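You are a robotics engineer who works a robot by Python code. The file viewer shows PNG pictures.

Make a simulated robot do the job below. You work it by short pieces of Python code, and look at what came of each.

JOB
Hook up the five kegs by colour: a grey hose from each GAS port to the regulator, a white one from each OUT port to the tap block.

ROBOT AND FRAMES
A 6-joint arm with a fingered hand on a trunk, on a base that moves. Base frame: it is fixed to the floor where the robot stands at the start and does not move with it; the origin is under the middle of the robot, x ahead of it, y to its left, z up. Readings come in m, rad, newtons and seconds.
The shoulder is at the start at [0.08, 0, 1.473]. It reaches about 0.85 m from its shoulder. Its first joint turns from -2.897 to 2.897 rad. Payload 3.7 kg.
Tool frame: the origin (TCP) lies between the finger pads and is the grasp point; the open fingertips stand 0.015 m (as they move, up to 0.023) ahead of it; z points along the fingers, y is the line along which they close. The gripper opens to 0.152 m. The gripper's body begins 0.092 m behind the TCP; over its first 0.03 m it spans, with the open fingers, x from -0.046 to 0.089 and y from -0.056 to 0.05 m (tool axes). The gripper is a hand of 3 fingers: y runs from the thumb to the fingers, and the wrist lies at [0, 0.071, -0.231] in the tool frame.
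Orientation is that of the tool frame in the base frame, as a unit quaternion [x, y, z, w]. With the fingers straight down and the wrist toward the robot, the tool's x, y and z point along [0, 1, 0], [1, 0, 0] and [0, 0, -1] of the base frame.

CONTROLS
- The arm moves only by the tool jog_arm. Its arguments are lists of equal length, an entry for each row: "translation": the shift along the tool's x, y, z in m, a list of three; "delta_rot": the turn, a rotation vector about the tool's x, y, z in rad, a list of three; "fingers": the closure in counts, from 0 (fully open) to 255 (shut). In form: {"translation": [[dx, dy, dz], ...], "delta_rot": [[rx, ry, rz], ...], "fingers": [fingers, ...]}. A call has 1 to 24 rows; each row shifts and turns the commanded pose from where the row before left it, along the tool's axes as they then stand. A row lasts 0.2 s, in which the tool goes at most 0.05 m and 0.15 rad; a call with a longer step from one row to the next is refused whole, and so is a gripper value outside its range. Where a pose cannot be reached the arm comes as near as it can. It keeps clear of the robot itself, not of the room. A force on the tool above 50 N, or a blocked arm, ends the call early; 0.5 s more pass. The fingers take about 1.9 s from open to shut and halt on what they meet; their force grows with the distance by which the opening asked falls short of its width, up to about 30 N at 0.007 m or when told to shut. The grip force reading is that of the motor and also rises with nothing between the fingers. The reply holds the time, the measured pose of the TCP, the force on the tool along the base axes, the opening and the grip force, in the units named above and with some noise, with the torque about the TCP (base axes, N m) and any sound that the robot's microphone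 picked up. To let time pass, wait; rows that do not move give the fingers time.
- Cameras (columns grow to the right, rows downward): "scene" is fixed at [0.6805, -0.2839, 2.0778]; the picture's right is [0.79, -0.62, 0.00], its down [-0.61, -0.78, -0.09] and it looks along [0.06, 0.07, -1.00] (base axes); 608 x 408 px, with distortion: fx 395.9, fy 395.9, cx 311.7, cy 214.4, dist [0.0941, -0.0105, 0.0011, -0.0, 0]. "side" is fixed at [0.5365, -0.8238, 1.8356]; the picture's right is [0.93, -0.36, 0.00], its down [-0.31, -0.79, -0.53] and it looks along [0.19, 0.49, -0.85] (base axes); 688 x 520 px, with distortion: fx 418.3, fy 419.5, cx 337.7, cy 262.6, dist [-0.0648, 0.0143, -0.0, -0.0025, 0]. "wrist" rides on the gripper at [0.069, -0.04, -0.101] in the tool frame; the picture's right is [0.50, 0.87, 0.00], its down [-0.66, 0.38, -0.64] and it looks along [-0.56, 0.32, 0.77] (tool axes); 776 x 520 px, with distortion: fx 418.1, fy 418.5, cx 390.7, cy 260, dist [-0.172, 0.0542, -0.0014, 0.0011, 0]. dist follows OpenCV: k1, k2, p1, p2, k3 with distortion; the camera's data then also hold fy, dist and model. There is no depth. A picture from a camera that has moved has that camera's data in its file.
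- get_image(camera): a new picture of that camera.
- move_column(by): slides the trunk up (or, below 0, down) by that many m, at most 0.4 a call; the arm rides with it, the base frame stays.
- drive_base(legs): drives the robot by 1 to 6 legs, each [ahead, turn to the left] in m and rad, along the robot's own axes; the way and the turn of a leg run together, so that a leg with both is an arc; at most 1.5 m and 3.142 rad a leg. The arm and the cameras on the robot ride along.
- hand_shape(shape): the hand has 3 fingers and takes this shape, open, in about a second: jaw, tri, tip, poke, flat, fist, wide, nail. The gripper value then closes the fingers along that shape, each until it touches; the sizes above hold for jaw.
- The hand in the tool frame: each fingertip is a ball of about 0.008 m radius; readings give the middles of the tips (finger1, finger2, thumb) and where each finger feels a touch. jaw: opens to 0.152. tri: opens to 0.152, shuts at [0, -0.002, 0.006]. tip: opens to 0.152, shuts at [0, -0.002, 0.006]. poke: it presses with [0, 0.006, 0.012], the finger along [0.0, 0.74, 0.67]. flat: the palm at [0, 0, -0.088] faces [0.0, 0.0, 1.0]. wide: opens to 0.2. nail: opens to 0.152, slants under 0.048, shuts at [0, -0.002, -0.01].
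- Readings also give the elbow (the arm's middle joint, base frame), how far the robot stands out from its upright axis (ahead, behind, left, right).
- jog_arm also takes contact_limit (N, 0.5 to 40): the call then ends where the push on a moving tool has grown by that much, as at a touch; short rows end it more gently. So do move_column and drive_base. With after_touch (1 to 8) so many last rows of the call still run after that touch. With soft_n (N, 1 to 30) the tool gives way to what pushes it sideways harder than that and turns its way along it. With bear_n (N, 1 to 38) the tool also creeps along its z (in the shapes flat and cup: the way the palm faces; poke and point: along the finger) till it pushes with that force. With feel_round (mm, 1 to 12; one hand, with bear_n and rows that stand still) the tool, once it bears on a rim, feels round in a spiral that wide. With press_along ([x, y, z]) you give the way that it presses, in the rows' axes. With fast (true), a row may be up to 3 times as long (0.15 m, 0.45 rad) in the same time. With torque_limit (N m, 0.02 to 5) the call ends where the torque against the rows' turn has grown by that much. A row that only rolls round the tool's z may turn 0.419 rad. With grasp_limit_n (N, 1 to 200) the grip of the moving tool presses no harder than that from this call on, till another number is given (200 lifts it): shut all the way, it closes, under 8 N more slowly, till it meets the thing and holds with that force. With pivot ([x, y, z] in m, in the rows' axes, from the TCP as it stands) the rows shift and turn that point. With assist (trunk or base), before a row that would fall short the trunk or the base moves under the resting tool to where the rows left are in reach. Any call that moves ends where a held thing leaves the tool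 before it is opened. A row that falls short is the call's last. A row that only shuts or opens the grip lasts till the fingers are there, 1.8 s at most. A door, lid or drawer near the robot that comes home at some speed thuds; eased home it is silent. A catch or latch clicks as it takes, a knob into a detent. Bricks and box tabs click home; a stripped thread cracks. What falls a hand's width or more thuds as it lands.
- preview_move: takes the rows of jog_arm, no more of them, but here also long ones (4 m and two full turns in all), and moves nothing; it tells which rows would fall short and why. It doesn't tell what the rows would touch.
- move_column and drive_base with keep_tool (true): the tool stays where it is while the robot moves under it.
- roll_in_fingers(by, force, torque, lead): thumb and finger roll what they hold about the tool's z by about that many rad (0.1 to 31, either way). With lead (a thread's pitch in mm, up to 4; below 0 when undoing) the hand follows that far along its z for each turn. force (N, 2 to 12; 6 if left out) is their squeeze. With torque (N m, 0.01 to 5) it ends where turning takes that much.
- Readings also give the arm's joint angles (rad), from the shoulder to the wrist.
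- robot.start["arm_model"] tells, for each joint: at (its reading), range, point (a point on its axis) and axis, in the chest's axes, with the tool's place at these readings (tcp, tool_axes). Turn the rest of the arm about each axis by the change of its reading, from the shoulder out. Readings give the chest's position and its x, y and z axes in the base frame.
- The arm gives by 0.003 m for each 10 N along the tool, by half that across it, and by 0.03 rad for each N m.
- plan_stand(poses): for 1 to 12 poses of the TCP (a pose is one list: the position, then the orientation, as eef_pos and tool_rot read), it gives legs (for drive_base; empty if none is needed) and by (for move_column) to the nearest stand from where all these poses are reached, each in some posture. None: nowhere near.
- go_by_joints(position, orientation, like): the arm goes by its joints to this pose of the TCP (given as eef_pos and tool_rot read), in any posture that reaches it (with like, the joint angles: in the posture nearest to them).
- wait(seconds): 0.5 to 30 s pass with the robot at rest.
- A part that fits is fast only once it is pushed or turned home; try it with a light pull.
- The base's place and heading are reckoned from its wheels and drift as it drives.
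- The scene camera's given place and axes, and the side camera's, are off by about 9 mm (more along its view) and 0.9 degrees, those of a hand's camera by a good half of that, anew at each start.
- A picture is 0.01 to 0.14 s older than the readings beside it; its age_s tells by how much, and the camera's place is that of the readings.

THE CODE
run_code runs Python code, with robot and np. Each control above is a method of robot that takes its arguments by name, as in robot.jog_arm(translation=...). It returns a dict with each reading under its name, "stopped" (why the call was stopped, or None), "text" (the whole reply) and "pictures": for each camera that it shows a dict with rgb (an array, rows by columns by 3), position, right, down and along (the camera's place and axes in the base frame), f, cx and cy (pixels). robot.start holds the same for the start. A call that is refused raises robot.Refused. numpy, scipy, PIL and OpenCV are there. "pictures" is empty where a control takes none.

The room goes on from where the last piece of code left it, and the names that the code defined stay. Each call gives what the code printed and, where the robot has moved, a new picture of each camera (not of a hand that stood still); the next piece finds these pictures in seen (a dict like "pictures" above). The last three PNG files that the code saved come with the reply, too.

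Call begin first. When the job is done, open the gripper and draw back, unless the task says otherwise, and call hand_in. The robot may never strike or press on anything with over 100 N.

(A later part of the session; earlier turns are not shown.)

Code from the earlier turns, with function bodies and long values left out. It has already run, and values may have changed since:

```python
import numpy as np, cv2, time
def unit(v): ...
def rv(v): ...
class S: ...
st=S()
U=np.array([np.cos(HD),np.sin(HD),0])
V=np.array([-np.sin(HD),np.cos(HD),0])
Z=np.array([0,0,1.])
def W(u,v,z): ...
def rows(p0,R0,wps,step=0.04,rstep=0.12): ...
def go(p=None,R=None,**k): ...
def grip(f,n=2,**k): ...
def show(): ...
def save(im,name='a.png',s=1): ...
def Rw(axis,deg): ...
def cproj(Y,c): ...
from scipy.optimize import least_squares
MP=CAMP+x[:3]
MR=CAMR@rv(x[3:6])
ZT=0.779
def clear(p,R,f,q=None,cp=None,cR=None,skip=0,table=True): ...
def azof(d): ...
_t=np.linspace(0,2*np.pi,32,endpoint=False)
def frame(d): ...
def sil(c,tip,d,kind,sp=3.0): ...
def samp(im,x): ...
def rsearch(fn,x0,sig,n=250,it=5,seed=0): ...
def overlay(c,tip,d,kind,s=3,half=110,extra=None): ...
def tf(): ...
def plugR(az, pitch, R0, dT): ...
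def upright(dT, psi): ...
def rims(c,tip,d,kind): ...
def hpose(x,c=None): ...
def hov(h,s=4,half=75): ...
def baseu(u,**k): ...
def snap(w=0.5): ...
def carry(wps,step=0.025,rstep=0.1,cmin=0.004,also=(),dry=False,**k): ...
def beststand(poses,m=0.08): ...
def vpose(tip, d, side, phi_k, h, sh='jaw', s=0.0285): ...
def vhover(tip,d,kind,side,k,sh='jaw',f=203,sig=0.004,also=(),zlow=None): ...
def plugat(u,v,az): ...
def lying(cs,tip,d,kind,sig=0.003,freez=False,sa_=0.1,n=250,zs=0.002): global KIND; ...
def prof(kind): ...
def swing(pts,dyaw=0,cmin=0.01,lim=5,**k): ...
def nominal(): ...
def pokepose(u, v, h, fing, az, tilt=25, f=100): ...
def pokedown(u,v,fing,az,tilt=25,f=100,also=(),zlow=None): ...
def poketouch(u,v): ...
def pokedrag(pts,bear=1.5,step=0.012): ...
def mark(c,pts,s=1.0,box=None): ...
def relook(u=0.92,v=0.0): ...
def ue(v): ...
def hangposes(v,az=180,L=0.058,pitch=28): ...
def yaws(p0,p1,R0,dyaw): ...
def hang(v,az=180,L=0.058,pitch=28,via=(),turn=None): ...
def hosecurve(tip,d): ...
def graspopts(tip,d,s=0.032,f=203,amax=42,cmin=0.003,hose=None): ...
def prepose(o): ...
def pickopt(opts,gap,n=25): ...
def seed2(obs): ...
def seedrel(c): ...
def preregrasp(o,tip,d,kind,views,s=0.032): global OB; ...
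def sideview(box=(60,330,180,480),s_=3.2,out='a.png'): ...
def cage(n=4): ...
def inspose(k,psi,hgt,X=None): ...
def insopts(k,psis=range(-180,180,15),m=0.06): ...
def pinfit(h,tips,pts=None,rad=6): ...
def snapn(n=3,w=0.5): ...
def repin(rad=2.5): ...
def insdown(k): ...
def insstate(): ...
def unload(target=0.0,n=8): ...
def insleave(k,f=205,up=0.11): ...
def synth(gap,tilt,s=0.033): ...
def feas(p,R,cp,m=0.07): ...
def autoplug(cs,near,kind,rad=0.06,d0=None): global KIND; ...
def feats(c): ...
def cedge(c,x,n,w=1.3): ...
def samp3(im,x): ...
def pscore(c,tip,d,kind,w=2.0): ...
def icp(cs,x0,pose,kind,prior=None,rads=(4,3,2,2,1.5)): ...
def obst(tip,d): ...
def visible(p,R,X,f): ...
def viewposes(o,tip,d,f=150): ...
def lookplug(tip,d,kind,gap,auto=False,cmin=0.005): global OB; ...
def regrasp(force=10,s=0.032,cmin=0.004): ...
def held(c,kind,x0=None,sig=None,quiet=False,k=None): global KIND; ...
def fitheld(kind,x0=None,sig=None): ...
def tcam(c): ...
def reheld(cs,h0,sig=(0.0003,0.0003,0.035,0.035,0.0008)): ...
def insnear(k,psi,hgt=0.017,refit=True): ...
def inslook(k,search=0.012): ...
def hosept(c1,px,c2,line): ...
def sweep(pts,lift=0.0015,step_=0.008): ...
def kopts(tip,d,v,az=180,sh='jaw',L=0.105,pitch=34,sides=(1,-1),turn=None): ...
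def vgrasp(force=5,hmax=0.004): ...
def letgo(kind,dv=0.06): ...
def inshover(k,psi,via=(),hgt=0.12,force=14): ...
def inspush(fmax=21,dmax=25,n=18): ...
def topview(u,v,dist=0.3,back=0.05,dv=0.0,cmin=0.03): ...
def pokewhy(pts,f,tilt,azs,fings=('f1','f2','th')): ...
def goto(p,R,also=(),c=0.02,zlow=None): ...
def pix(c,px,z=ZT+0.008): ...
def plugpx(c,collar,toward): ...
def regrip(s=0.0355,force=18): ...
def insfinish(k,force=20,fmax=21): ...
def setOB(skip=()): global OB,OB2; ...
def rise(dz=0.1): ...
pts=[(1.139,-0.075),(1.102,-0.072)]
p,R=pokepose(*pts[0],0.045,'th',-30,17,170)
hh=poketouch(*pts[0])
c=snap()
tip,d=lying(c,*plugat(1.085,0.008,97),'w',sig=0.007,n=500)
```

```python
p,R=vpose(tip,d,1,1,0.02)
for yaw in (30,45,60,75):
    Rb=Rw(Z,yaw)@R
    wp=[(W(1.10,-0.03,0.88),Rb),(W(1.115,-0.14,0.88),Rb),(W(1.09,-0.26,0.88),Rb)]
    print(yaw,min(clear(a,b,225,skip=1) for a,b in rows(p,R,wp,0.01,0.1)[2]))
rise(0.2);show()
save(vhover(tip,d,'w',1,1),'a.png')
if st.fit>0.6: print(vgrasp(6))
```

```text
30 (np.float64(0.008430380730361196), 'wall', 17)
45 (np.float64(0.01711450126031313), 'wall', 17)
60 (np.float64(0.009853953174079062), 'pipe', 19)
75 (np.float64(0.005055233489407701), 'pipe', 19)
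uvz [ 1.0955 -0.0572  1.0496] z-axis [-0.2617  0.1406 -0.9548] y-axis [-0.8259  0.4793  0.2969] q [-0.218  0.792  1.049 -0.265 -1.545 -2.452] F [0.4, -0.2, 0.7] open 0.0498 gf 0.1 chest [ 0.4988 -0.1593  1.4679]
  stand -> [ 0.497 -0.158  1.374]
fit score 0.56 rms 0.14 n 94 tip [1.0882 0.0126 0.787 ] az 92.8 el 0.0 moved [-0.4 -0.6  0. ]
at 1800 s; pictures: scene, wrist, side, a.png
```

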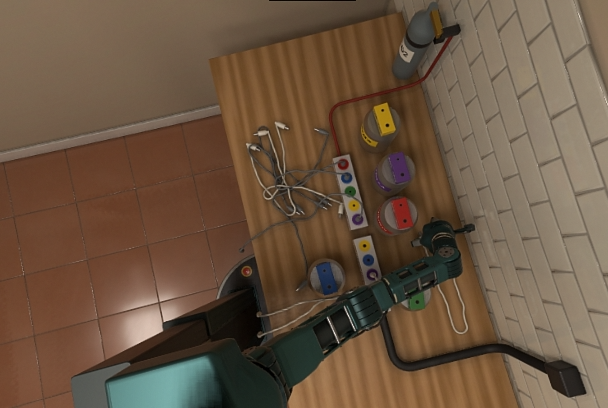

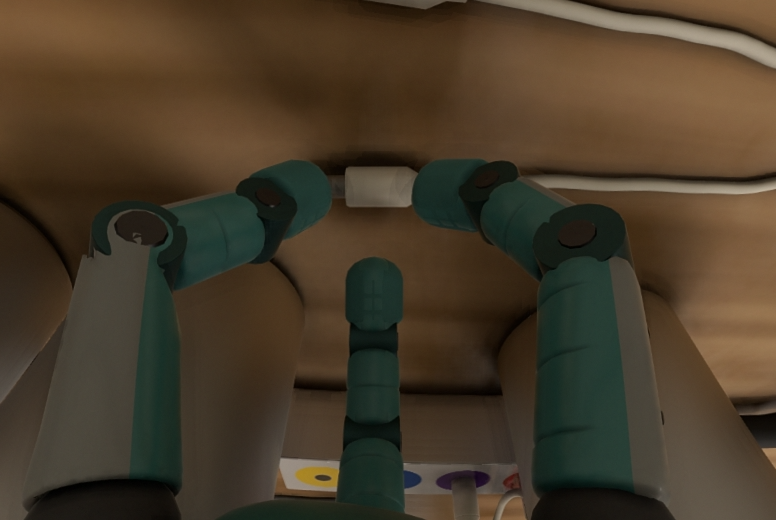

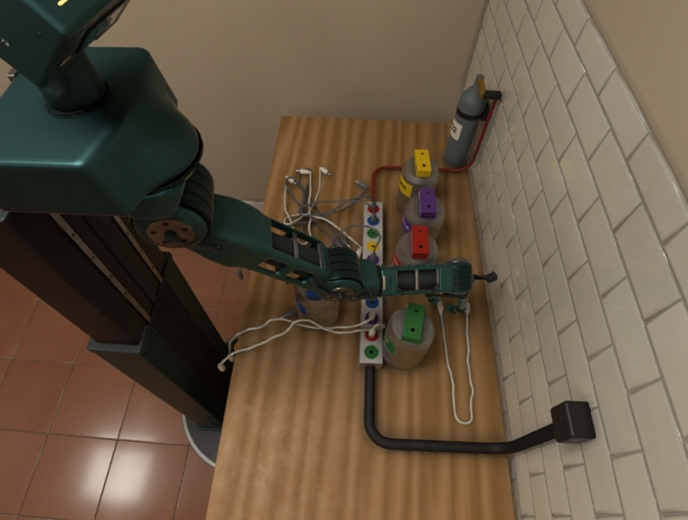

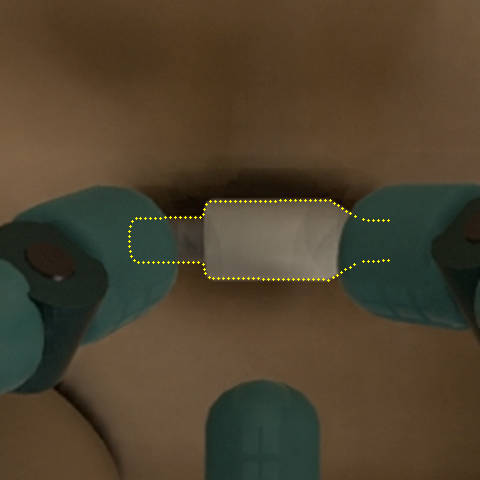

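```python
ok=vgrasp(6);print(ok)
if ok:
    R0=st.R.copy();Rb=Rw(Z,45)@R0;Rc=Rw(Z,60)@R0
    print(carry([(W(1.10,-0.03,0.88),Rb),(W(1.115,-0.14,0.89),Rb),(W(1.08,-0.26,0.90),Rb),(W(0.95,-0.33,0.90),Rc),(W(0.78,-0.38,0.87),Rc)],step=0.012));c=snap();tf()
```

```text
STOPPED: stopped in row 14: the force on the tool changed by as much as was asked; t
touch height 1.8 None
  f 255 r [18.2 17.8 18.5] z [6.6 6.2 5.2] open 0.021 gf 5.5 touch [[0.0089, 0.0099, 0.0074], [-0.01, 0.006, 0.0068], [-0.003, -0.0127, 0.0071]] F [-0.6 -0.  -0.2]
True
Traceback (most recent call last):
  File "code188", line 4, in <module>
    print(carry([(W(1.10,-0.03,0.88),Rb),(W(1.115,-0.14,0.89),Rb),(W(1.08,-0.26,0.90),Rb),(W(0.95,-0.33,0.90),Rc),(W(0.78,-0.38,0.87),Rc)],step=0.012));c=snap();tf()
          ~~~~~^^^^^^^^^^^^^^^^^^^^^^^^^^^^^^^^^^^^^^^^^^^^^^^^^^^^^^^^^^^^^^^^^^^^^^^^^^^^^^^^^^^^^^^^^^^^^^^^^^^^^^^^^^^^^^^^^^^^^^^^^^^^^^^^^^^^^^^
Exception: carry out of reach at 29 of 57: [ 1.07   -0.2654  0.9   ] [ 0.3075  0.8669  0.6558  0.5799 -1.9348  1.0056]
at 1808 s; pictures: scene, wrist, side
```

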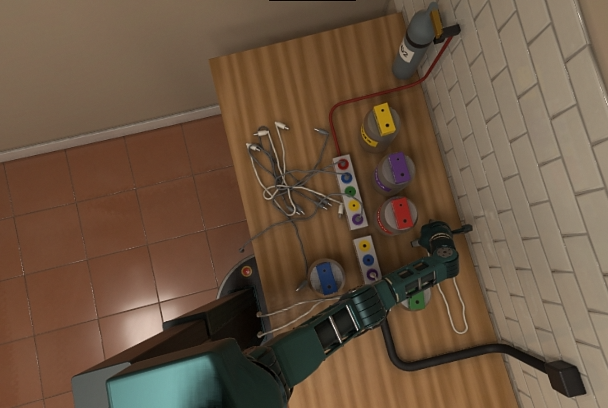

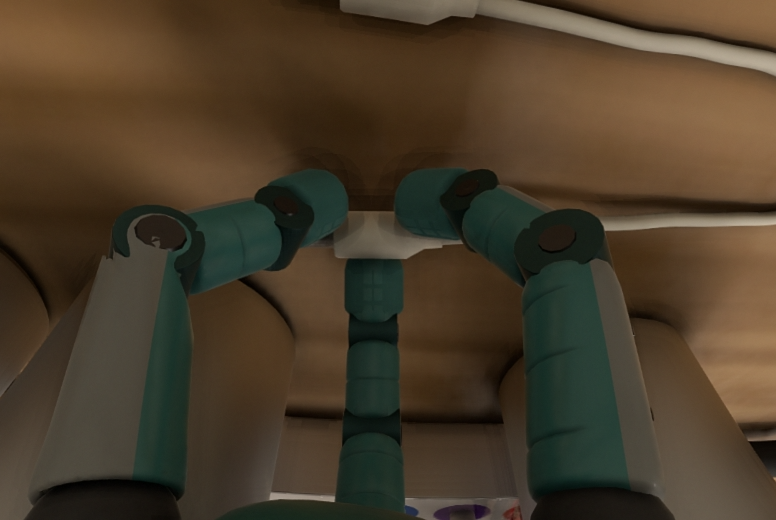

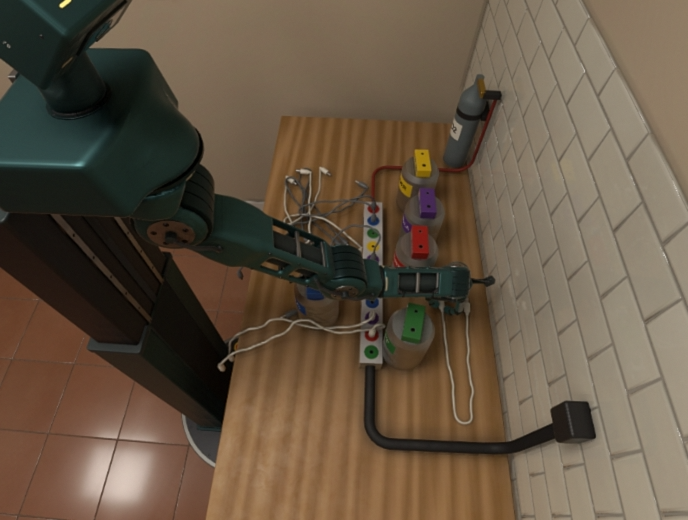

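```python
R0=st.R.copy()
for y2,tl in ((20,0),(10,0),(25,10),(10,10),(25,20)):
    Rb=Rw(Z,42)@R0;Rc=Rw(-V,tl)@Rw(Z,y2)@R0
    wp=[(W(1.10,-0.03,0.86),Rb),(W(1.115,-0.14,0.86),Rb),(W(1.10,-0.22,0.86),Rb),(W(1.06,-0.28,0.865),Rc),(W(0.93,-0.33,0.87),Rc),(W(0.78,-0.38,0.86),Rc)]
    try: pl=carry(wp,step=0.012,dry=True);print(y2,tl,'ok',len(pl));break
    except Exception as e: print(y2,tl,str(e)[:120]);pl=None
if pl: print(carry(wp,step=0.012));c=snap();tf()
```

```text
20 0 ok 5
  stand -> [ 0.498 -0.16   1.322]
  stand -> [ 0.498 -0.16   1.42 ]
  stand -> [ 0.471 -0.159  1.473]
  stand -> [ 0.36  -0.158  1.471]
True
  f 255 r [17.  16.7 16.2] z [5.3 6.1 4. ] open 0.0207 gf 6.1 touch [[0.0085, 0.0098, 0.0089], [-0.0088, 0.0052, 0.0079], [-0.0027, -0.0113, 0.0082]] F [ 0.   0.3 -0.3]
at 1835 s; pictures: scene, wrist, side
```

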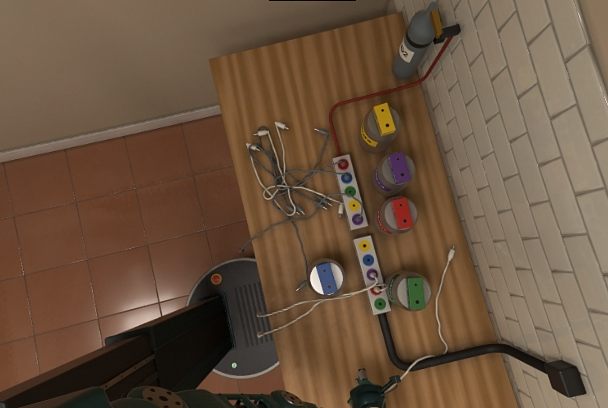

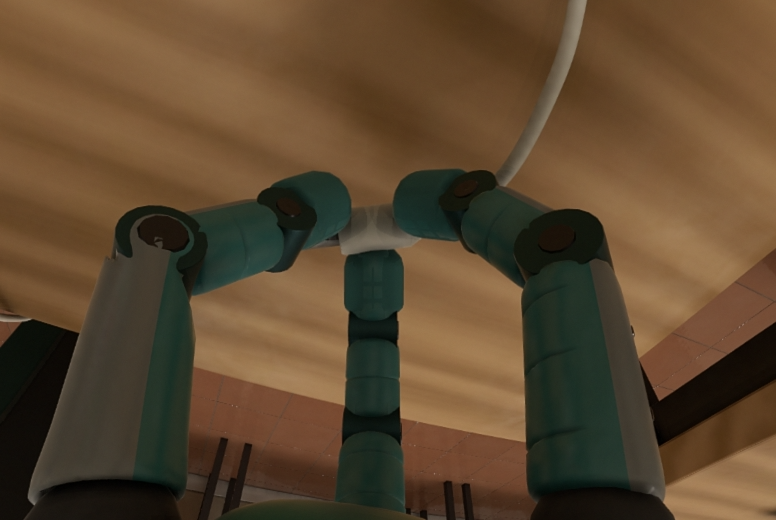

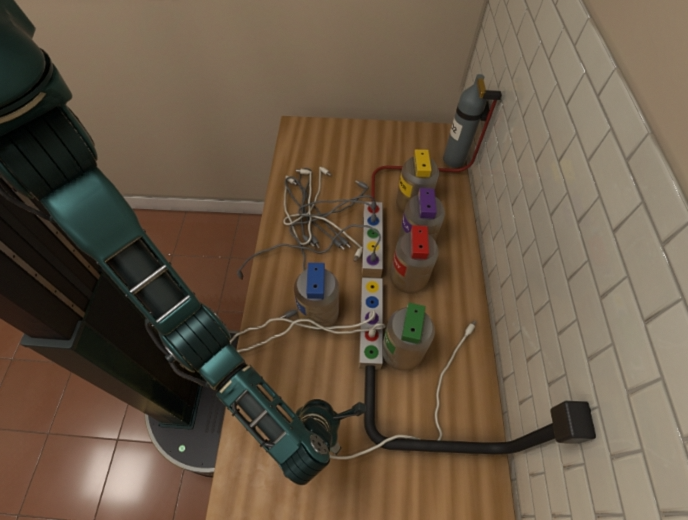

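```python
st.Rn=R0
if hang(-0.37,az=175,L=0.10,pitch=32): tH,dH=letgo('w')
```

```text
Traceback (most recent call last):
  File "code190", line 2, in <module>
    if hang(-0.37,az=175,L=0.10,pitch=32): tH,dH=letgo('w')
       ~~~~^^^^^^^^^^^^^^^^^^^^^^^^^^^^^^
Exception: carry out of reach at 13 of 32: [ 0.6124 -0.3686  0.8492] [ 0.9194  0.1407  1.3397  0.1677 -2.1604  0.2575]
at 1835 s; pictures: none, as the robot has not moved
```

```python
src='''
def hang2(v,azs=(180,165,150,135),L=0.10,pitch=32,via=()):
    for az in azs:
        a,b=hangposes(v,az,L,pitch)
        for fr in (0.0,0.3,0.6):
            dy=(az-azof(st.R@st.dT)+180)%360-180;Rm=Rw(Z,dy*fr)@st.R;pm=W(ue(v)+0.0,v,ZT+0.045)
            for pf in (0,0.5):
                Ra=plugR(azof(Rm@st.dT)+0.5*dy*(1-fr),pitch*pf,st.Rn,st.dT)
                wp=[(W(*x),st.R) for x in via]+[(pm,Rm),(a[0]-0.01*Z,Ra),(b[0]+0.012*Z,b[1]),b]
                try: carry(wp,step=0.012,dry=True)
                except Exception as e: continue
                print('hang az',az,fr,pf);ok=carry(wp,step=0.012);tf();return ok
    print('no hang');return False
'''
exec(src);open('/workdir/runs/start0/lib9.py','a').write(src)
if hang2(-0.37): tH,dH=letgo('w')
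```

```text
hang az 180 0.0 0
  stand -> [ 0.359 -0.158  1.471]
  stand -> [ 0.242 -0.155  1.471]
  stand -> [ 0.122 -0.154  1.473]
STOPPED: stopped in row 19: the held thing left the tool; the commanded pose is now 
  f 255 r [12.5  9.6 12.1] z [5.8 6.4 6.3] open 0.0091 gf 0.0 touch None F [-0.2  0.  -0.8]
at 1852 s; pictures: scene, wrist, side
```

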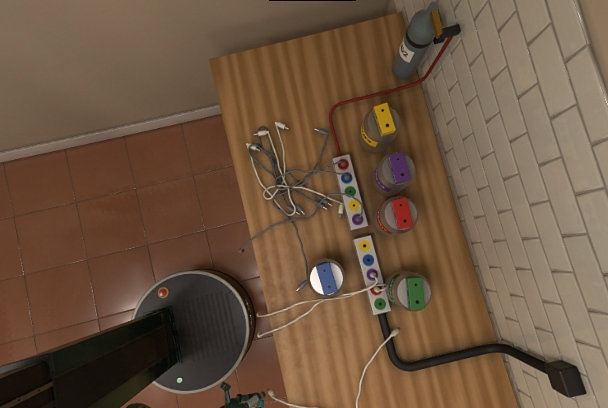

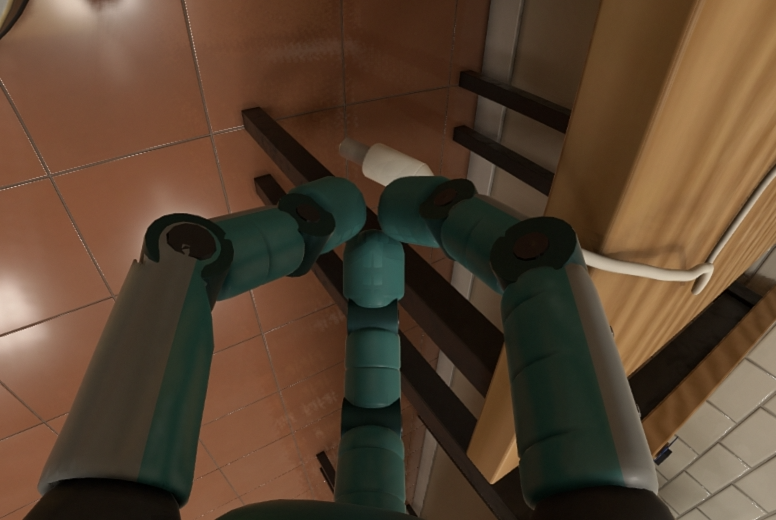

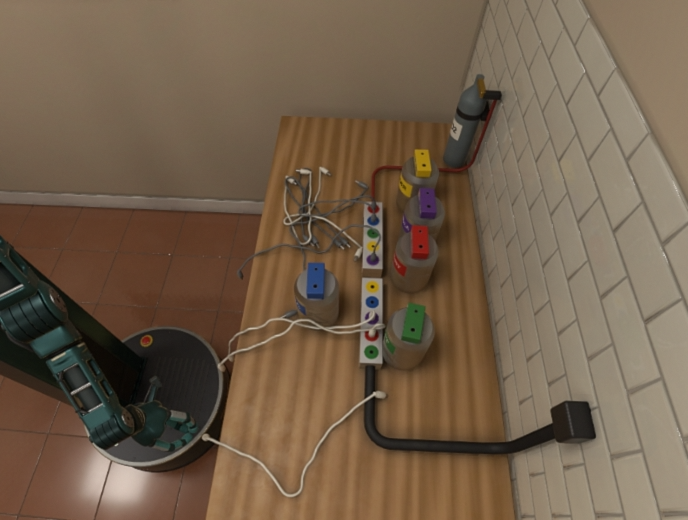

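```python
near=st.p+0.03*st.R[:,2]+0.01*U
grip(170,3,grasp_limit_n=200);go(st.p+0.03*Z-0.015*U,step=0.015);ims=[snap(1.0)];go(st.p+0.03*Z+0.05*V,step=0.02);ims.append(snap(1.0))
tH,dH=autoplug(ims,near,'w',0.06,unit(-Z-0.7*U));save(np.hstack([overlay(c,tH,dH,'w',s=2,half=110) for c in ims]),'b.png')
```

```text
fit score 0.91 rms 0.13 n 205 tip [ 0.4712 -0.3678  0.6885] az 164.2 el -60.1 moved [-0.3  2.7 -0. ]
at 1859 s; pictures: scene, wrist, side, b.png
```

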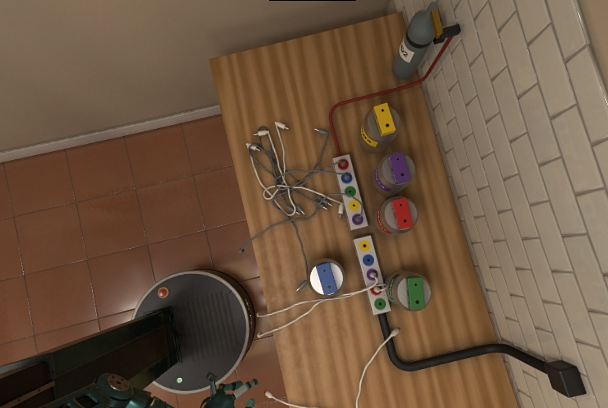

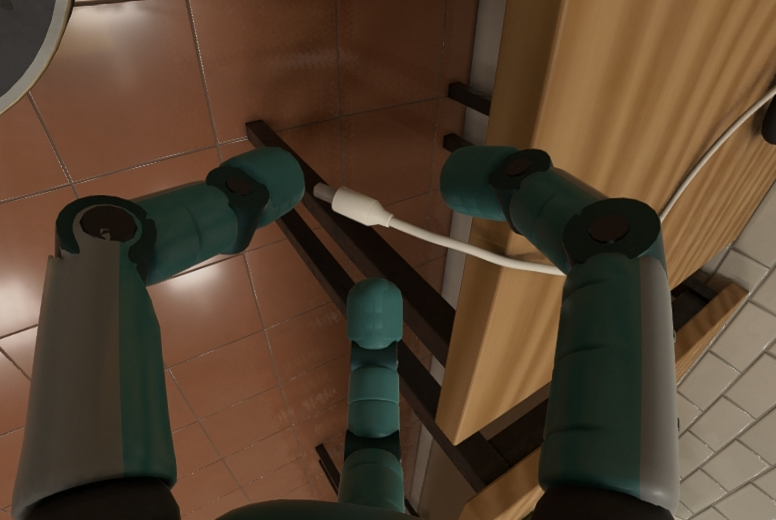

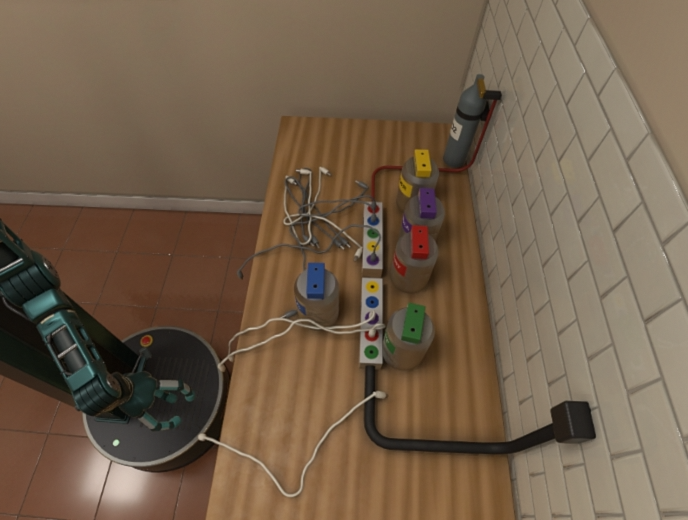

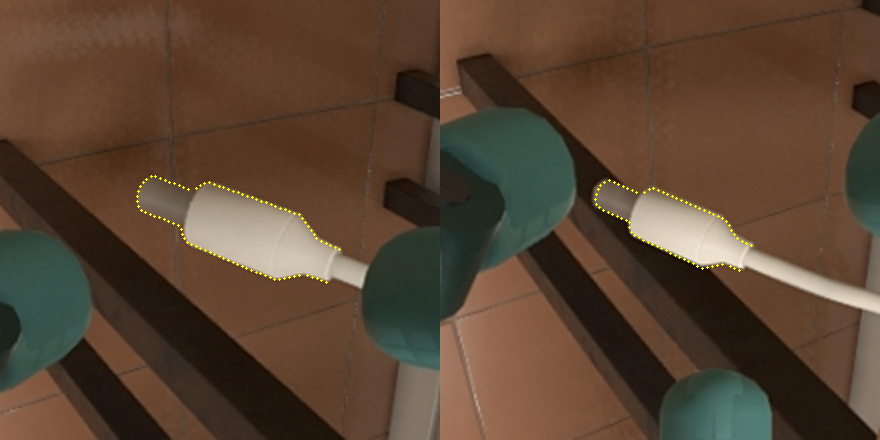

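```python
save(lookplug(tH,dH,'w',210,cmin=0.008),'a.png')
if st.fit>0.65 and regrasp(11,s=0.032,cmin=0.010):
    h=fitheld('w');save(hov(h),'b.png');insopts('Tgreen',range(95,170,10))
show()
```

```text
gap 210 a 15 ro 15 a1 15 a2 0 clr 8.5 stand [ 0.2  -0.16  1.47] q [ 0.61  0.2   0.7  -0.66 -0.59 -2.28]
  stand -> [ 0.2   -0.153  1.473]
fit score 0.82 rms 0.20 n 248 tip [ 0.4701 -0.3685  0.6876] az 163.7 el -58.0 moved [-1.1 -0.7 -0.9]
a 19 ro 15 clr 10.3
  f 255 r [15.4 12.5 14. ] z [5.5 5.9 6.2] open 0.0119 gf 5.4 touch [[0.0081, 0.0036, 0.0077], [-0.0061, 0.0048, 0.005], [0.0009, -0.007, 0.0049]] F [-0.1  0.1  0.2]
cage centre [1.2 0.9] R 7.9 gaps [125. 116. 119.] gf 11.1
held: score 3305 rms 0.51 n 103 pin 33 centre 1.3 1.1 tilt 36.0 1.8 s 28.7 tip [18.1  1.8 28.2]
psi 95 clr 9.7 kegG [ 0.28 -0.16  1.47] score 0.28 q [-0.15  0.43  0.7  -1.07 -0.88 -0.68]
psi 105 clr 13.5 kegG [ 0.28 -0.16  1.47] score 0.28 q [-0.09  0.37  0.8  -1.03 -0.71 -0.88]
psi 115 clr 17.4 kegG [ 0.28 -0.16  1.47] score 0.28 q [-0.02  0.35  0.84 -0.93 -0.53 -1.12]
psi 125 clr 18.4 block [ 0.24 -0.15  1.42] score 0.24 q [ 0.05  0.43  0.93 -0.49 -0.51 -1.7 ]
psi 135 clr 16.4 block [ 0.28 -0.16  1.42] score 0.23 q [ 0.12  0.3   1.13 -0.07 -0.51 -2.23]
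psi 145 clr 13.5 block [ 0.28 -0.16  1.42] score 0.23 q [ 0.18  0.36  1.05  0.31 -0.51 -2.7 ]
psi 155 clr 10.8 block [ 0.28 -0.16  1.27] score 0.05 q [ 0.23  0.41  1.54  0.37 -1.1  -2.74]
psi 165 clr 6.2 kegG [ 0.47 -0.16  1.47] score 0.00 q [ 0.45 -0.04  1.37  0.9  -0.82  2.7 ]
uvz [ 0.4872 -0.3755  0.7194] z-axis [-0.2153  0.0618 -0.9746] y-axis [-0.4584  0.8748  0.1567] q [ 0.634  0.185  0.73  -0.668 -0.562 -2.264] F [0.3, 0.4, 0.0] open 0.0132 gf 11.0 chest [ 0.1984 -0.1541  1.4718]
at 1885 s; pictures: scene, wrist, side, a.png, b.png
```

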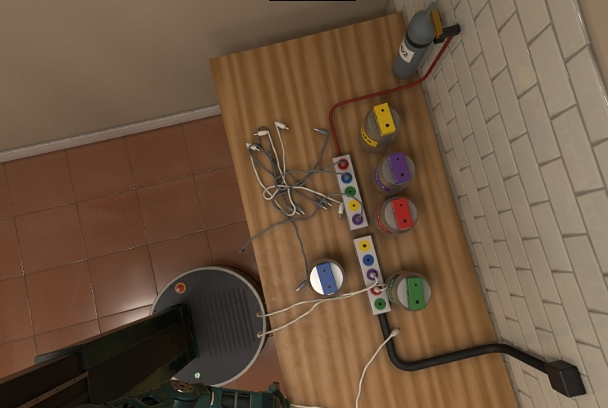

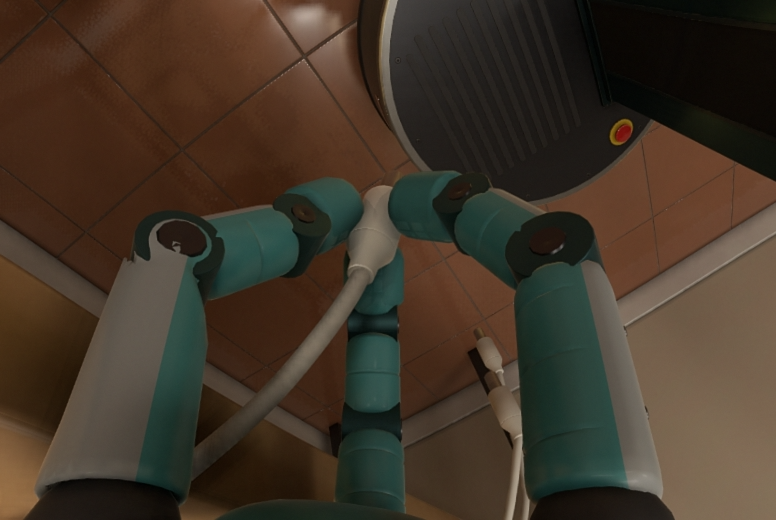

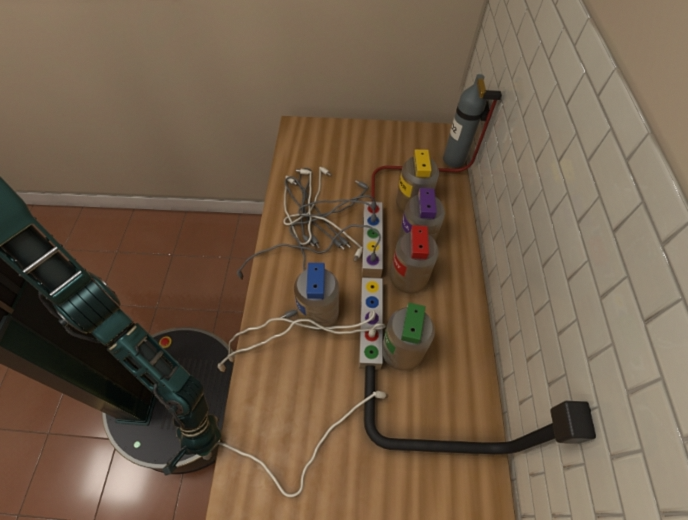

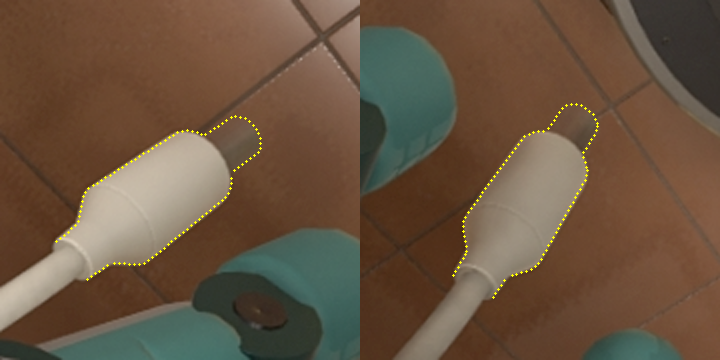

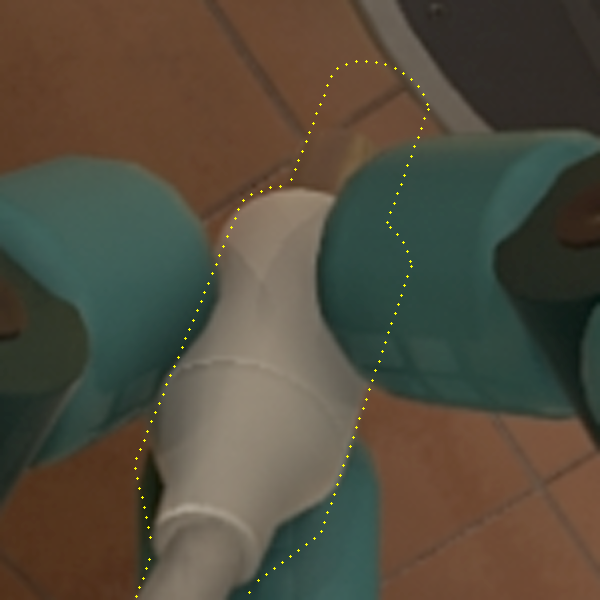

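```python
src='''
def fit0(kind,s=0.032):
    c=snapn();tips=c['tips'];A=2*(tips[1:,:2]-tips[0,:2]);b=(tips[1:,:2]**2).sum(1)-(tips[0,:2]**2).sum();m=np.linalg.solve(A,b);d=st.re['o']['R'].T@st.re['d']
    x0=np.array([m[0],m[1],0.9*np.arctan2(d[0],d[2]),0.9*np.arctan2(d[1],d[2]),s]);t,dd=hpose(x0)
    h=reheld([c],dict(x=x0,tip=t,d=dd,kind=kind),sig=(0.0005,0.0005,0.07,0.07,0.0015));return reheld([c],h)
def refit(big=True):
    c=snapn();tips=c['tips'];h=dict(st.h);A=2*(tips[1:,:2]-tips[0,:2]);b=(tips[1:,:2]**2).sum(1)-(tips[0,:2]**2).sum();m=np.linalg.solve(A,b);h['x']=h['x'].copy();h['x'][:2]=(m+h['x'][:2])/2
    if big: h=reheld([c],h,sig=(0.0006,0.0006,0.08,0.08,0.0018))
    return reheld([c],h)
'''
exec(src);open('/workdir/runs/start0/lib9.py','a').write(src)
h=fit0('w');save(hov(h),'b.png');insopts('Tgreen',range(95,170,10))
go(st.p+0.11*Z-0.01*U,step=0.015);st.Rn=upright(st.dT,112)
go(W(0.54,-0.38,0.92),st.Rn,step=0.015);nominal();baseu(0.12,keep_tool=True)
swing([W(0.68,-0.39,1.08),W(0.72,-0.38,1.25),W(0.72,-0.38,1.46)]);snap(1.0);tf()
baseu(-0.15);c=snap(1.0);tf()
```

```text
reheld: score 41.1 rms 0.69 n 84 pin 29 centre 0.4 1.6 tilt 24.1 13.6 s 32.5 tip [13.3  8.5 34. ] moved [ 5.5 -0.  -1.6]
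reheld: score 44.1 rms 0.63 n 74 pin 21 centre 0.2 1.9 tilt 24.8 11.5 s 32.4 tip [13.6  7.8 33.9] moved [ 0.2 -0.8 -0. ]
psi 105 clr 7.4 kegG [ 0.28 -0.16  1.47] score 0.27 q [-0.18  0.52  0.6  -1.14 -0.92 -0.9 ]
psi 115 clr 12.8 kegG [ 0.28 -0.16  1.47] score 0.28 q [-0.13  0.43  0.75 -1.09 -0.76 -1.1 ]
psi 125 clr 18.3 kegG [ 0.28 -0.16  1.47] score 0.28 q [-0.07  0.39  0.83 -1.01 -0.59 -1.32]
psi 135 clr 23.0 block [ 0.36 -0.16  1.47] score 0.25 q [-0.01  0.08  1.28 -0.65 -0.52 -1.81]
psi 145 clr 18.1 kegG [ 0.28 -0.16  1.42] score 0.23 q [ 0.06  0.3   1.18 -0.22 -0.53 -2.35]
psi 155 clr 11.4 kegG [ 0.24 -0.15  1.37] score 0.12 q [ 0.11  0.45  1.14  0.13 -0.63 -2.77]
psi 165 clr 4.7 kegG [ 0.32 -0.16  1.22] score -0.16 q [ 0.19  0.35  1.9   0.29 -1.32 -2.9 ]
swing end [ 0.718 -0.38   1.46 ] tilt 12.0 q [ 0.38  1.14  1.92 -0.34 -1.9  -2.5 ] F [-0.2 -1.1  0. ]
  f 255 r [16.9 12.5 13.3] z [6.4 5.3 5. ] open 0.0127 gf 7.6 touch [[0.0092, 0.0053, 0.0059], [-0.0039, 0.0054, 0.0048], [0.0005, -0.0063, 0.004]] F [-0.1 -0.1 -0.4]
  f 255 r [16.9 12.5 13.3] z [6.4 5.3 5. ] open 0.0127 gf 7.8 touch [[0.0089, 0.0045, 0.0066], [-0.004, 0.0036, 0.0052], [0.0012, -0.0078, 0.0048]] F [ 0.1 -0.3 -0.6]
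at 1923 s; pictures: scene, wrist, side, b.png
```

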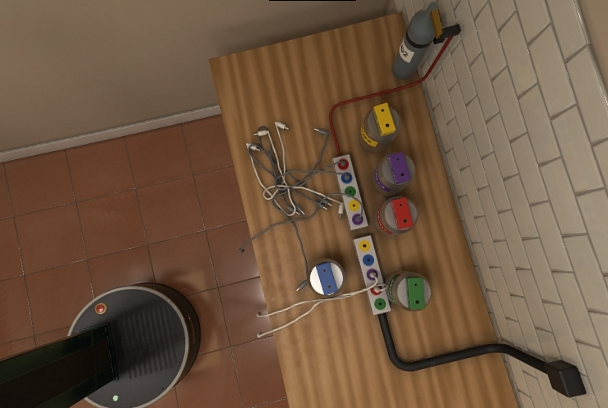

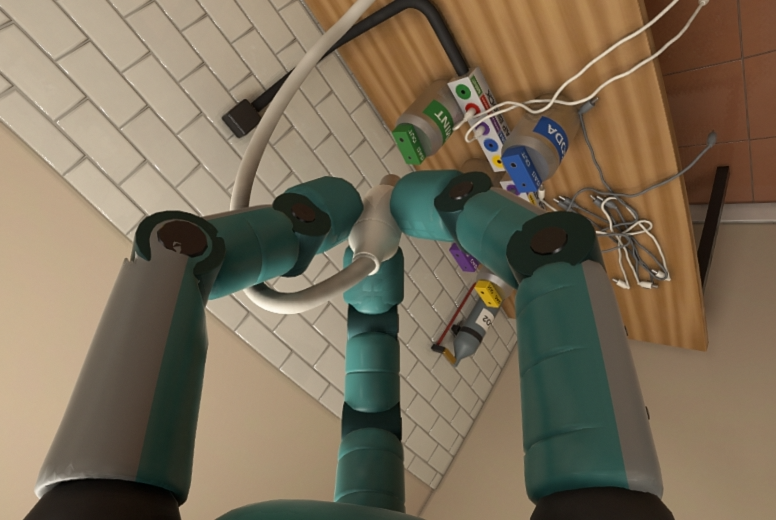

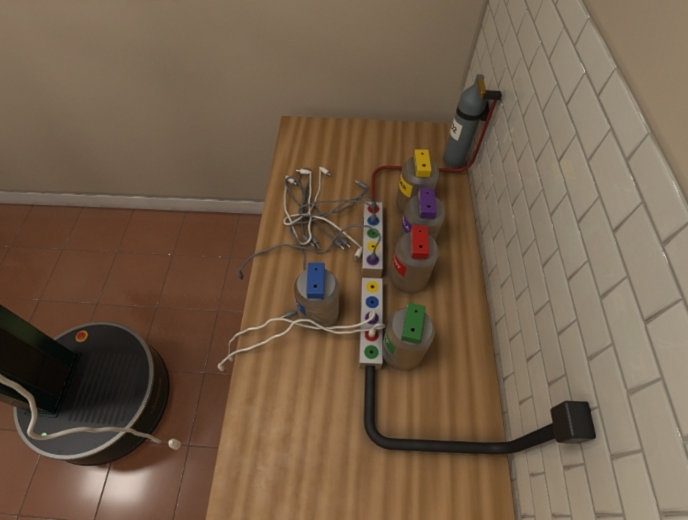

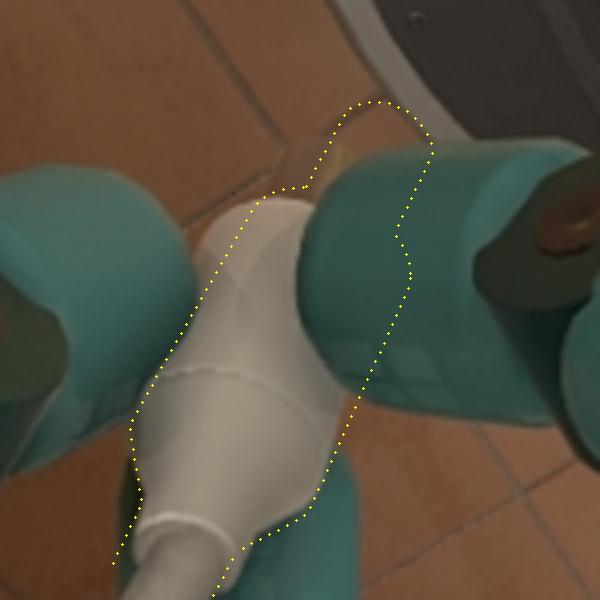

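```python
src='''
def silh(k,tip,d,kind,sp):
    S=sil(k,tip,d,kind,sp);a,b=frame(d);ci=np.cos(_t)[:,None]*a+np.sin(_t)[:,None]*b;pr=prof(kind)
    X=np.vstack([tip-s*d+r*ci for s,r in pr[1]]);uv=cproj((X-MP)@MR,k);i=cv2.convexHull(uv.astype(np.float32),returnPoints=False)[:,0];h=uv[i];H=X[i]
    if np.sum(h[:,0]*np.roll(h[:,1],-1)-h[:,1]*np.roll(h[:,0],-1))<0: h=h[::-1];H=H[::-1]
    e=np.roll(h,-1,0)-h;E=np.roll(H,-1,0)-H;L=np.linalg.norm(e,axis=1)+1e-9;cs=np.r_[0,np.cumsum(L)]
    t=np.arange(0,cs[-1],sp);j=np.searchsorted(cs,t,'right')-1;f=((t-cs[j])/L[j])[:,None];x=h[j]+f*e[j];Y=H[j]+f*E[j];n=np.stack([e[j,1],-e[j,0]],1)/L[j][:,None]
    ok=(tip-Y)@d<0.0435;B=np.c_[x,n,Y,np.ones(len(x))][ok]
    return np.vstack([S[S[:,7]!=1],B])
def reheld(cs,h0,sig=(0.0003,0.0003,0.035,0.035,0.0008),n=300,quiet=False):
    kind=h0['kind'];ks=[tcam(c) for c in cs];k=ks[-1];tips=np.mean([c['tips'] for c in cs],0);x0=h0['x'].copy();sig=np.array(sig)
    def cons(x):
        tip,d=hpose(x);r=np.linalg.norm(np.cross(tips-tip,d),axis=1);return (r-r.mean())
    def pts(x,sp):
        tip,d=hpose(x);S=silh(k,tip,d,kind,sp);R_=rims(k,tip,d,kind)[0];return np.vstack([S,np.c_[R_,np.full(len(R_),3)]]),tip,d
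    def ev(X,N,w): return np.mean([np.minimum(cedge(q,X,N,w),0.7) for q in ks],0)
    def score(x):
        S,tip,d=pts(x,1.5);X,N=S[:,:2],S[:,2:4];e=(ev(X,N,1.0)+ev(X,N,2.2))/2;vis=1-samp(k['front'],X);pin=S[:,7]==0;body=(S[:,7]==1)|(S[:,7]==2)
        ins=np.mean([samp(q['pn'],X-2.5*N) for q in ks],0);vi=1-samp(k['front'],X-2.5*N)
        e=np.where(pin,np.minimum(e,0.3)*1.3,e)-0.12*vis-np.where(body,0.6*np.clip(0.6-ins,0,1)/0.6*vi*vis,0)
        return e.sum()-0.5*np.sum((cons(x)/0.0007)**2)-0.5*np.sum(((x-x0)/(1.5*sig))**2)
    x,v=rsearch(score,x0,sig,n=n,it=5)
    for rad in (2,1.5,1.5):
        S,tip,d=pts(x,1.5);o=np.arange(-rad,rad+.01,0.25);xx,n_=S[:,:2],S[:,2:4];X=xx[:,None]+o[None,:,None]*n_[:,None];N=np.broadcast_to(n_[:,None],X.shape)
        e=np.mean([np.linalg.norm(samp3(q['L3'],X-N)-samp3(q['L3'],X+N),axis=-1) for q in ks],0);j=e.argmax(1);vv=e[np.arange(len(xx)),j];y=xx+o[j][:,None]*n_
        ok=(vv>0.05)&(samp(k['front'],y+2*n_)<0.2)&(samp(k['front'],y-2*n_)<0.2)&(j>0)&(j<len(o)-1)
        D=np.c_[y,n_,S[:,4:7]-tip,np.sqrt(np.minimum(vv*3,1))*np.where(S[:,7]==3,0.6,1)][ok];d0=d;npin=(ok&(S[:,7]==0)).sum()
        def res(x):
            tip,d=hpose(x);return np.r_[D[:,7]*((cproj((tip+D[:,4:7]@rv(np.cross(d0,d)).T-MP)@MR,k)-D[:,:2])*D[:,2:4]).sum(1),cons(x)/0.0003]
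        s=least_squares(res,x,loss='soft_l1',f_scale=0.7,x_scale='jac',max_nfev=15);x=s.x
    tip,d=hpose(x)
    if not quiet: print('reheld: sc %.1f rms %.2f n %d pin %d centre %.1f %.1f tilt %.1f %.1f s %.1f'%(v,np.sqrt(np.mean(s.fun**2)),len(D),npin,x[0]*1e3,x[1]*1e3,np.degrees(x[2]),np.degrees(x[3]),x[4]*1e3),'moved',((tip-h0['tip'])*1000).round(1))
    h=dict(x=x,tip=tip,d=d,k=k,kind=kind,v=v,D=D);st.h=h;st.dT=d;st.tT=tip;return h
def fit0(kind,s=0.032,c=None):
    c=c or snapn();tips=c['tips'];A=2*(tips[1:,:2]-tips[0,:2]);b=(tips[1:,:2]**2).sum(1)-(tips[0,:2]**2).sum();m=np.linalg.solve(A,b);d=st.re['o']['R'].T@st.re['d']
    x0=np.array([m[0],m[1],0.8*np.arctan2(d[0],d[2]),0.8*np.arctan2(d[1],d[2]),s]);t,dd=hpose(x0)
    h=reheld([c],dict(x=x0,tip=t,d=dd,kind=kind),sig=(0.0005,0.0005,0.08,0.08,0.0017),n=700,quiet=True);return reheld([c],h)
def refit(big=True):
    c=snapn();tips=c['tips'];h=dict(st.h);A=2*(tips[1:,:2]-tips[0,:2]);b=(tips[1:,:2]**2).sum(1)-(tips[0,:2]**2).sum();m=np.linalg.solve(A,b);h['x']=h['x'].copy();h['x'][:2]=(m+h['x'][:2])/2
    if big: h=reheld([c],h,sig=(0.0006,0.0006,0.09,0.09,0.0018),n=700,quiet=True)
    return reheld([c],h)
'''
exec(src);open('/workdir/runs/start0/lib9.py','a').write(src)
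h=fit0('w',c=h['k']);a=hov(h)
swing([W(0.44,-0.26,1.3),W(0.44,-0.23,1.0)]);snap(0.5)
R2=upright(st.dT,112)
print(carry([(W(0.58,-0.22,0.96),R2),(W(0.74,-0.20,0.95),R2)],step=0.02))
h=refit();save(np.hstack([a,hov(h)]),'b.png');tf();insopts('Tgreen',range(105,160,10))
```

```text
reheld: sc 60.7 rms 0.76 n 115 pin 19 centre 2.0 0.5 tilt 8.4 8.5 s 30.2 moved [ 0.1 -0.1 -0.2]
swing end [ 0.439 -0.23   1.   ] tilt 0.0 q [ 0.03  0.24  1.63 -0.65 -1.13 -1.83] F [ 0.7 -0.3 -1.3]
  stand -> [-0.002 -0.15   1.323]
  stand -> [ 0.04  -0.151  1.369]
True
reheld: sc 52.0 rms 0.54 n 94 pin 14 centre 4.0 0.1 tilt 0.9 7.9 s 32.6 moved [0. 0. 0.]
  f 255 r [16.9 10.8 11.9] z [6.4 5.  5.2] open 0.0116 gf 11.4 touch [[0.009, 0.0047, 0.006], [-0.0041, 0.0035, 0.0047], [0.0015, -0.0065, 0.0051]] F [-0.7 -0.1 -0.5]
psi 125 clr 3.1 kegG [ 0.32 -0.16  1.47] score 0.20 q [-0.19  0.58  0.59 -0.94 -0.97 -1.53]
psi 135 clr 7.3 kegG [ 0.32 -0.16  1.47] score 0.21 q [-0.17  0.49  0.76 -0.87 -0.88 -1.75]
at 1967 s; pictures: scene, wrist, side, b.png
```

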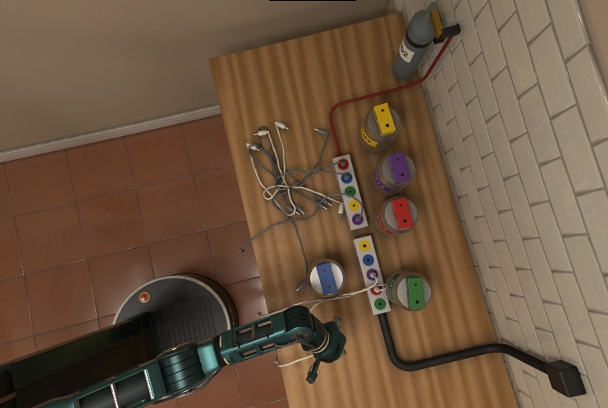

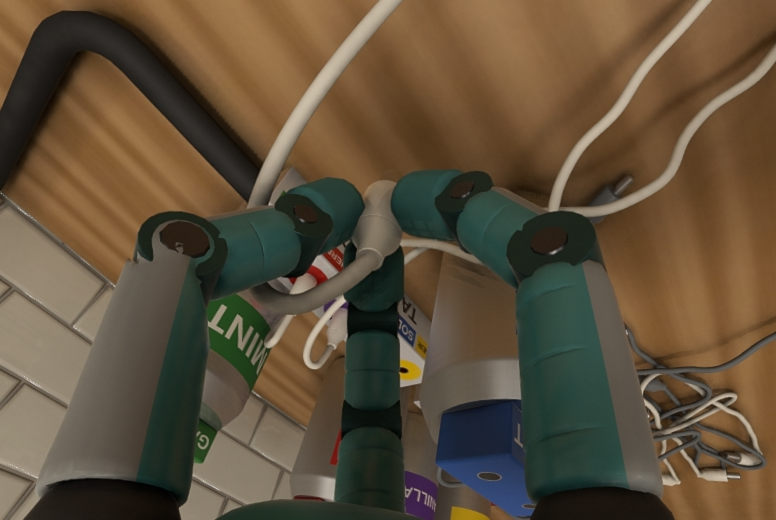

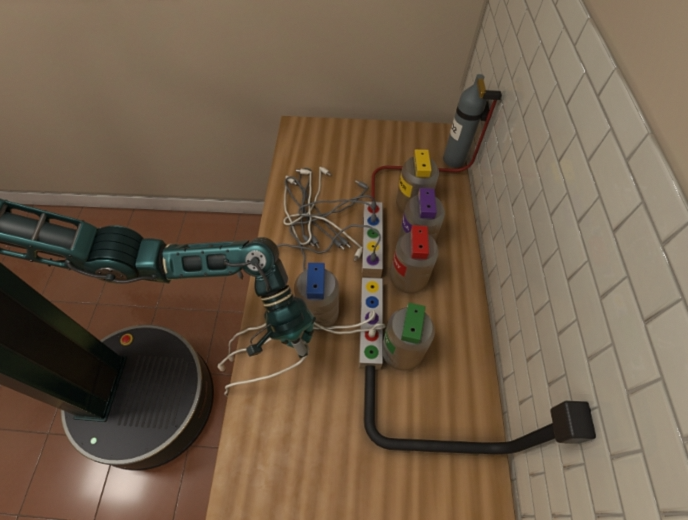

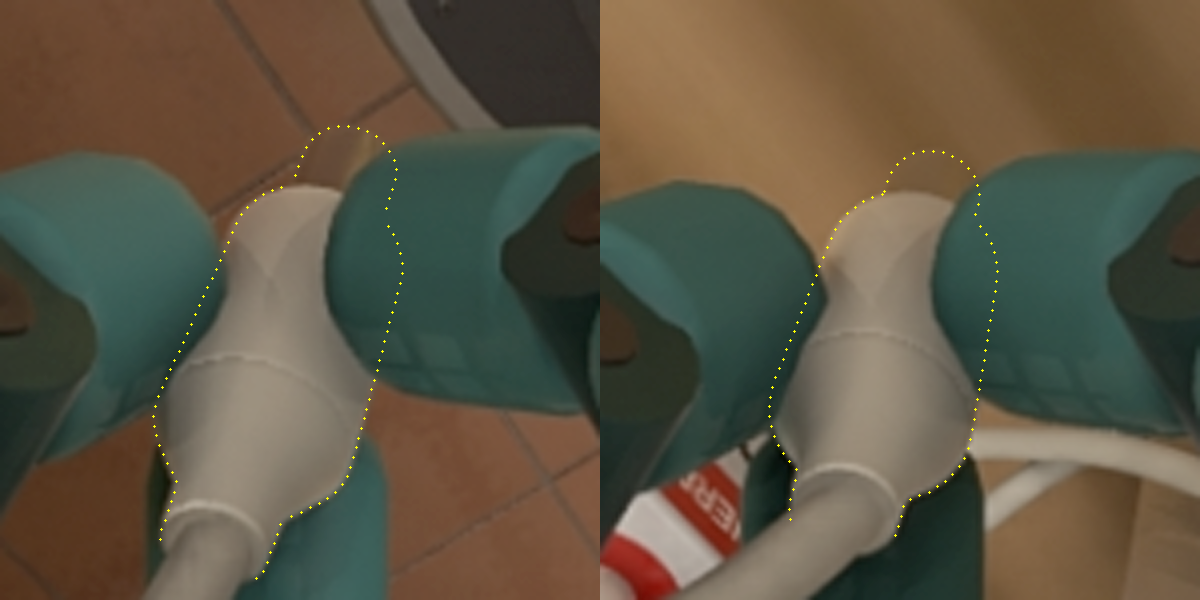

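```python
k='Tgreen';psi=137
p,R=inspose(k,psi,0.10);p2,_=inspose(k,psi,-0.045)
print(carry([(W(0.82,-0.19,0.96),R),(p-0.01*U,R)],also=[(p2,R)],step=0.02,cmin=0.003))
refit();insopts(k,range(125,150,5))
p1,R=inspose(k,psi,0.028);print(clear(p1,R,225,skip=1));go(p1-0.004*U,R,step=0.01,contact_limit=3)
st.Yk=None;a=inslook(k);b=insnear(k,psi);tf();save(np.hstack([a,b]),'a.png')
```

```text
stand -> [ 0.276 -0.158  1.416]
True
reheld: sc 56.7 rms 0.55 n 97 pin 20 centre 4.0 0.1 tilt 1.0 7.9 s 32.9 moved [-0.1  0.1  0.2]
psi 125 clr 3.1 kegG [ 0.32 -0.16  1.47] score 0.27 q [-0.2   0.58  0.59 -0.94 -0.98 -1.53]
psi 130 clr 7.0 kegG [ 0.32 -0.16  1.47] score 0.28 q [-0.19  0.53  0.69 -0.91 -0.93 -1.64]
psi 135 clr 7.4 kegG [ 0.32 -0.16  1.47] score 0.28 q [-0.18  0.49  0.77 -0.87 -0.88 -1.75]
psi 140 clr 4.1 kegG [ 0.32 -0.16  1.47] score 0.28 q [-0.16  0.45  0.83 -0.83 -0.83 -1.86]
(np.float64(0.007688454129689378), 'kegG', 10)
hole q 0.69 off nominal [ 4.3 -8.8  0. ] tip-hole [-7.   8.5 28.5]
reheld: sc 56.5 rms 0.61 n 102 pin 22 centre 3.9 0.1 tilt 1.6 8.1 s 33.1 moved [0.3 0.  0.2]
hole q 0.42 off nominal [ 4.  -8.5  0. ] tip-hole [-0.5 -0.1 16. ]
  f 255 r [16.9 10.8 12.1] z [6.4 5.  6.1] open 0.0113 gf 8.1 touch [[0.0091, 0.0052, 0.0067], [-0.0041, 0.003, 0.0052], [0.0014, -0.0071, 0.0052]] F [-0.5  0.1  0.2]
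at 1988 s; pictures: scene, wrist, side, a.png
```

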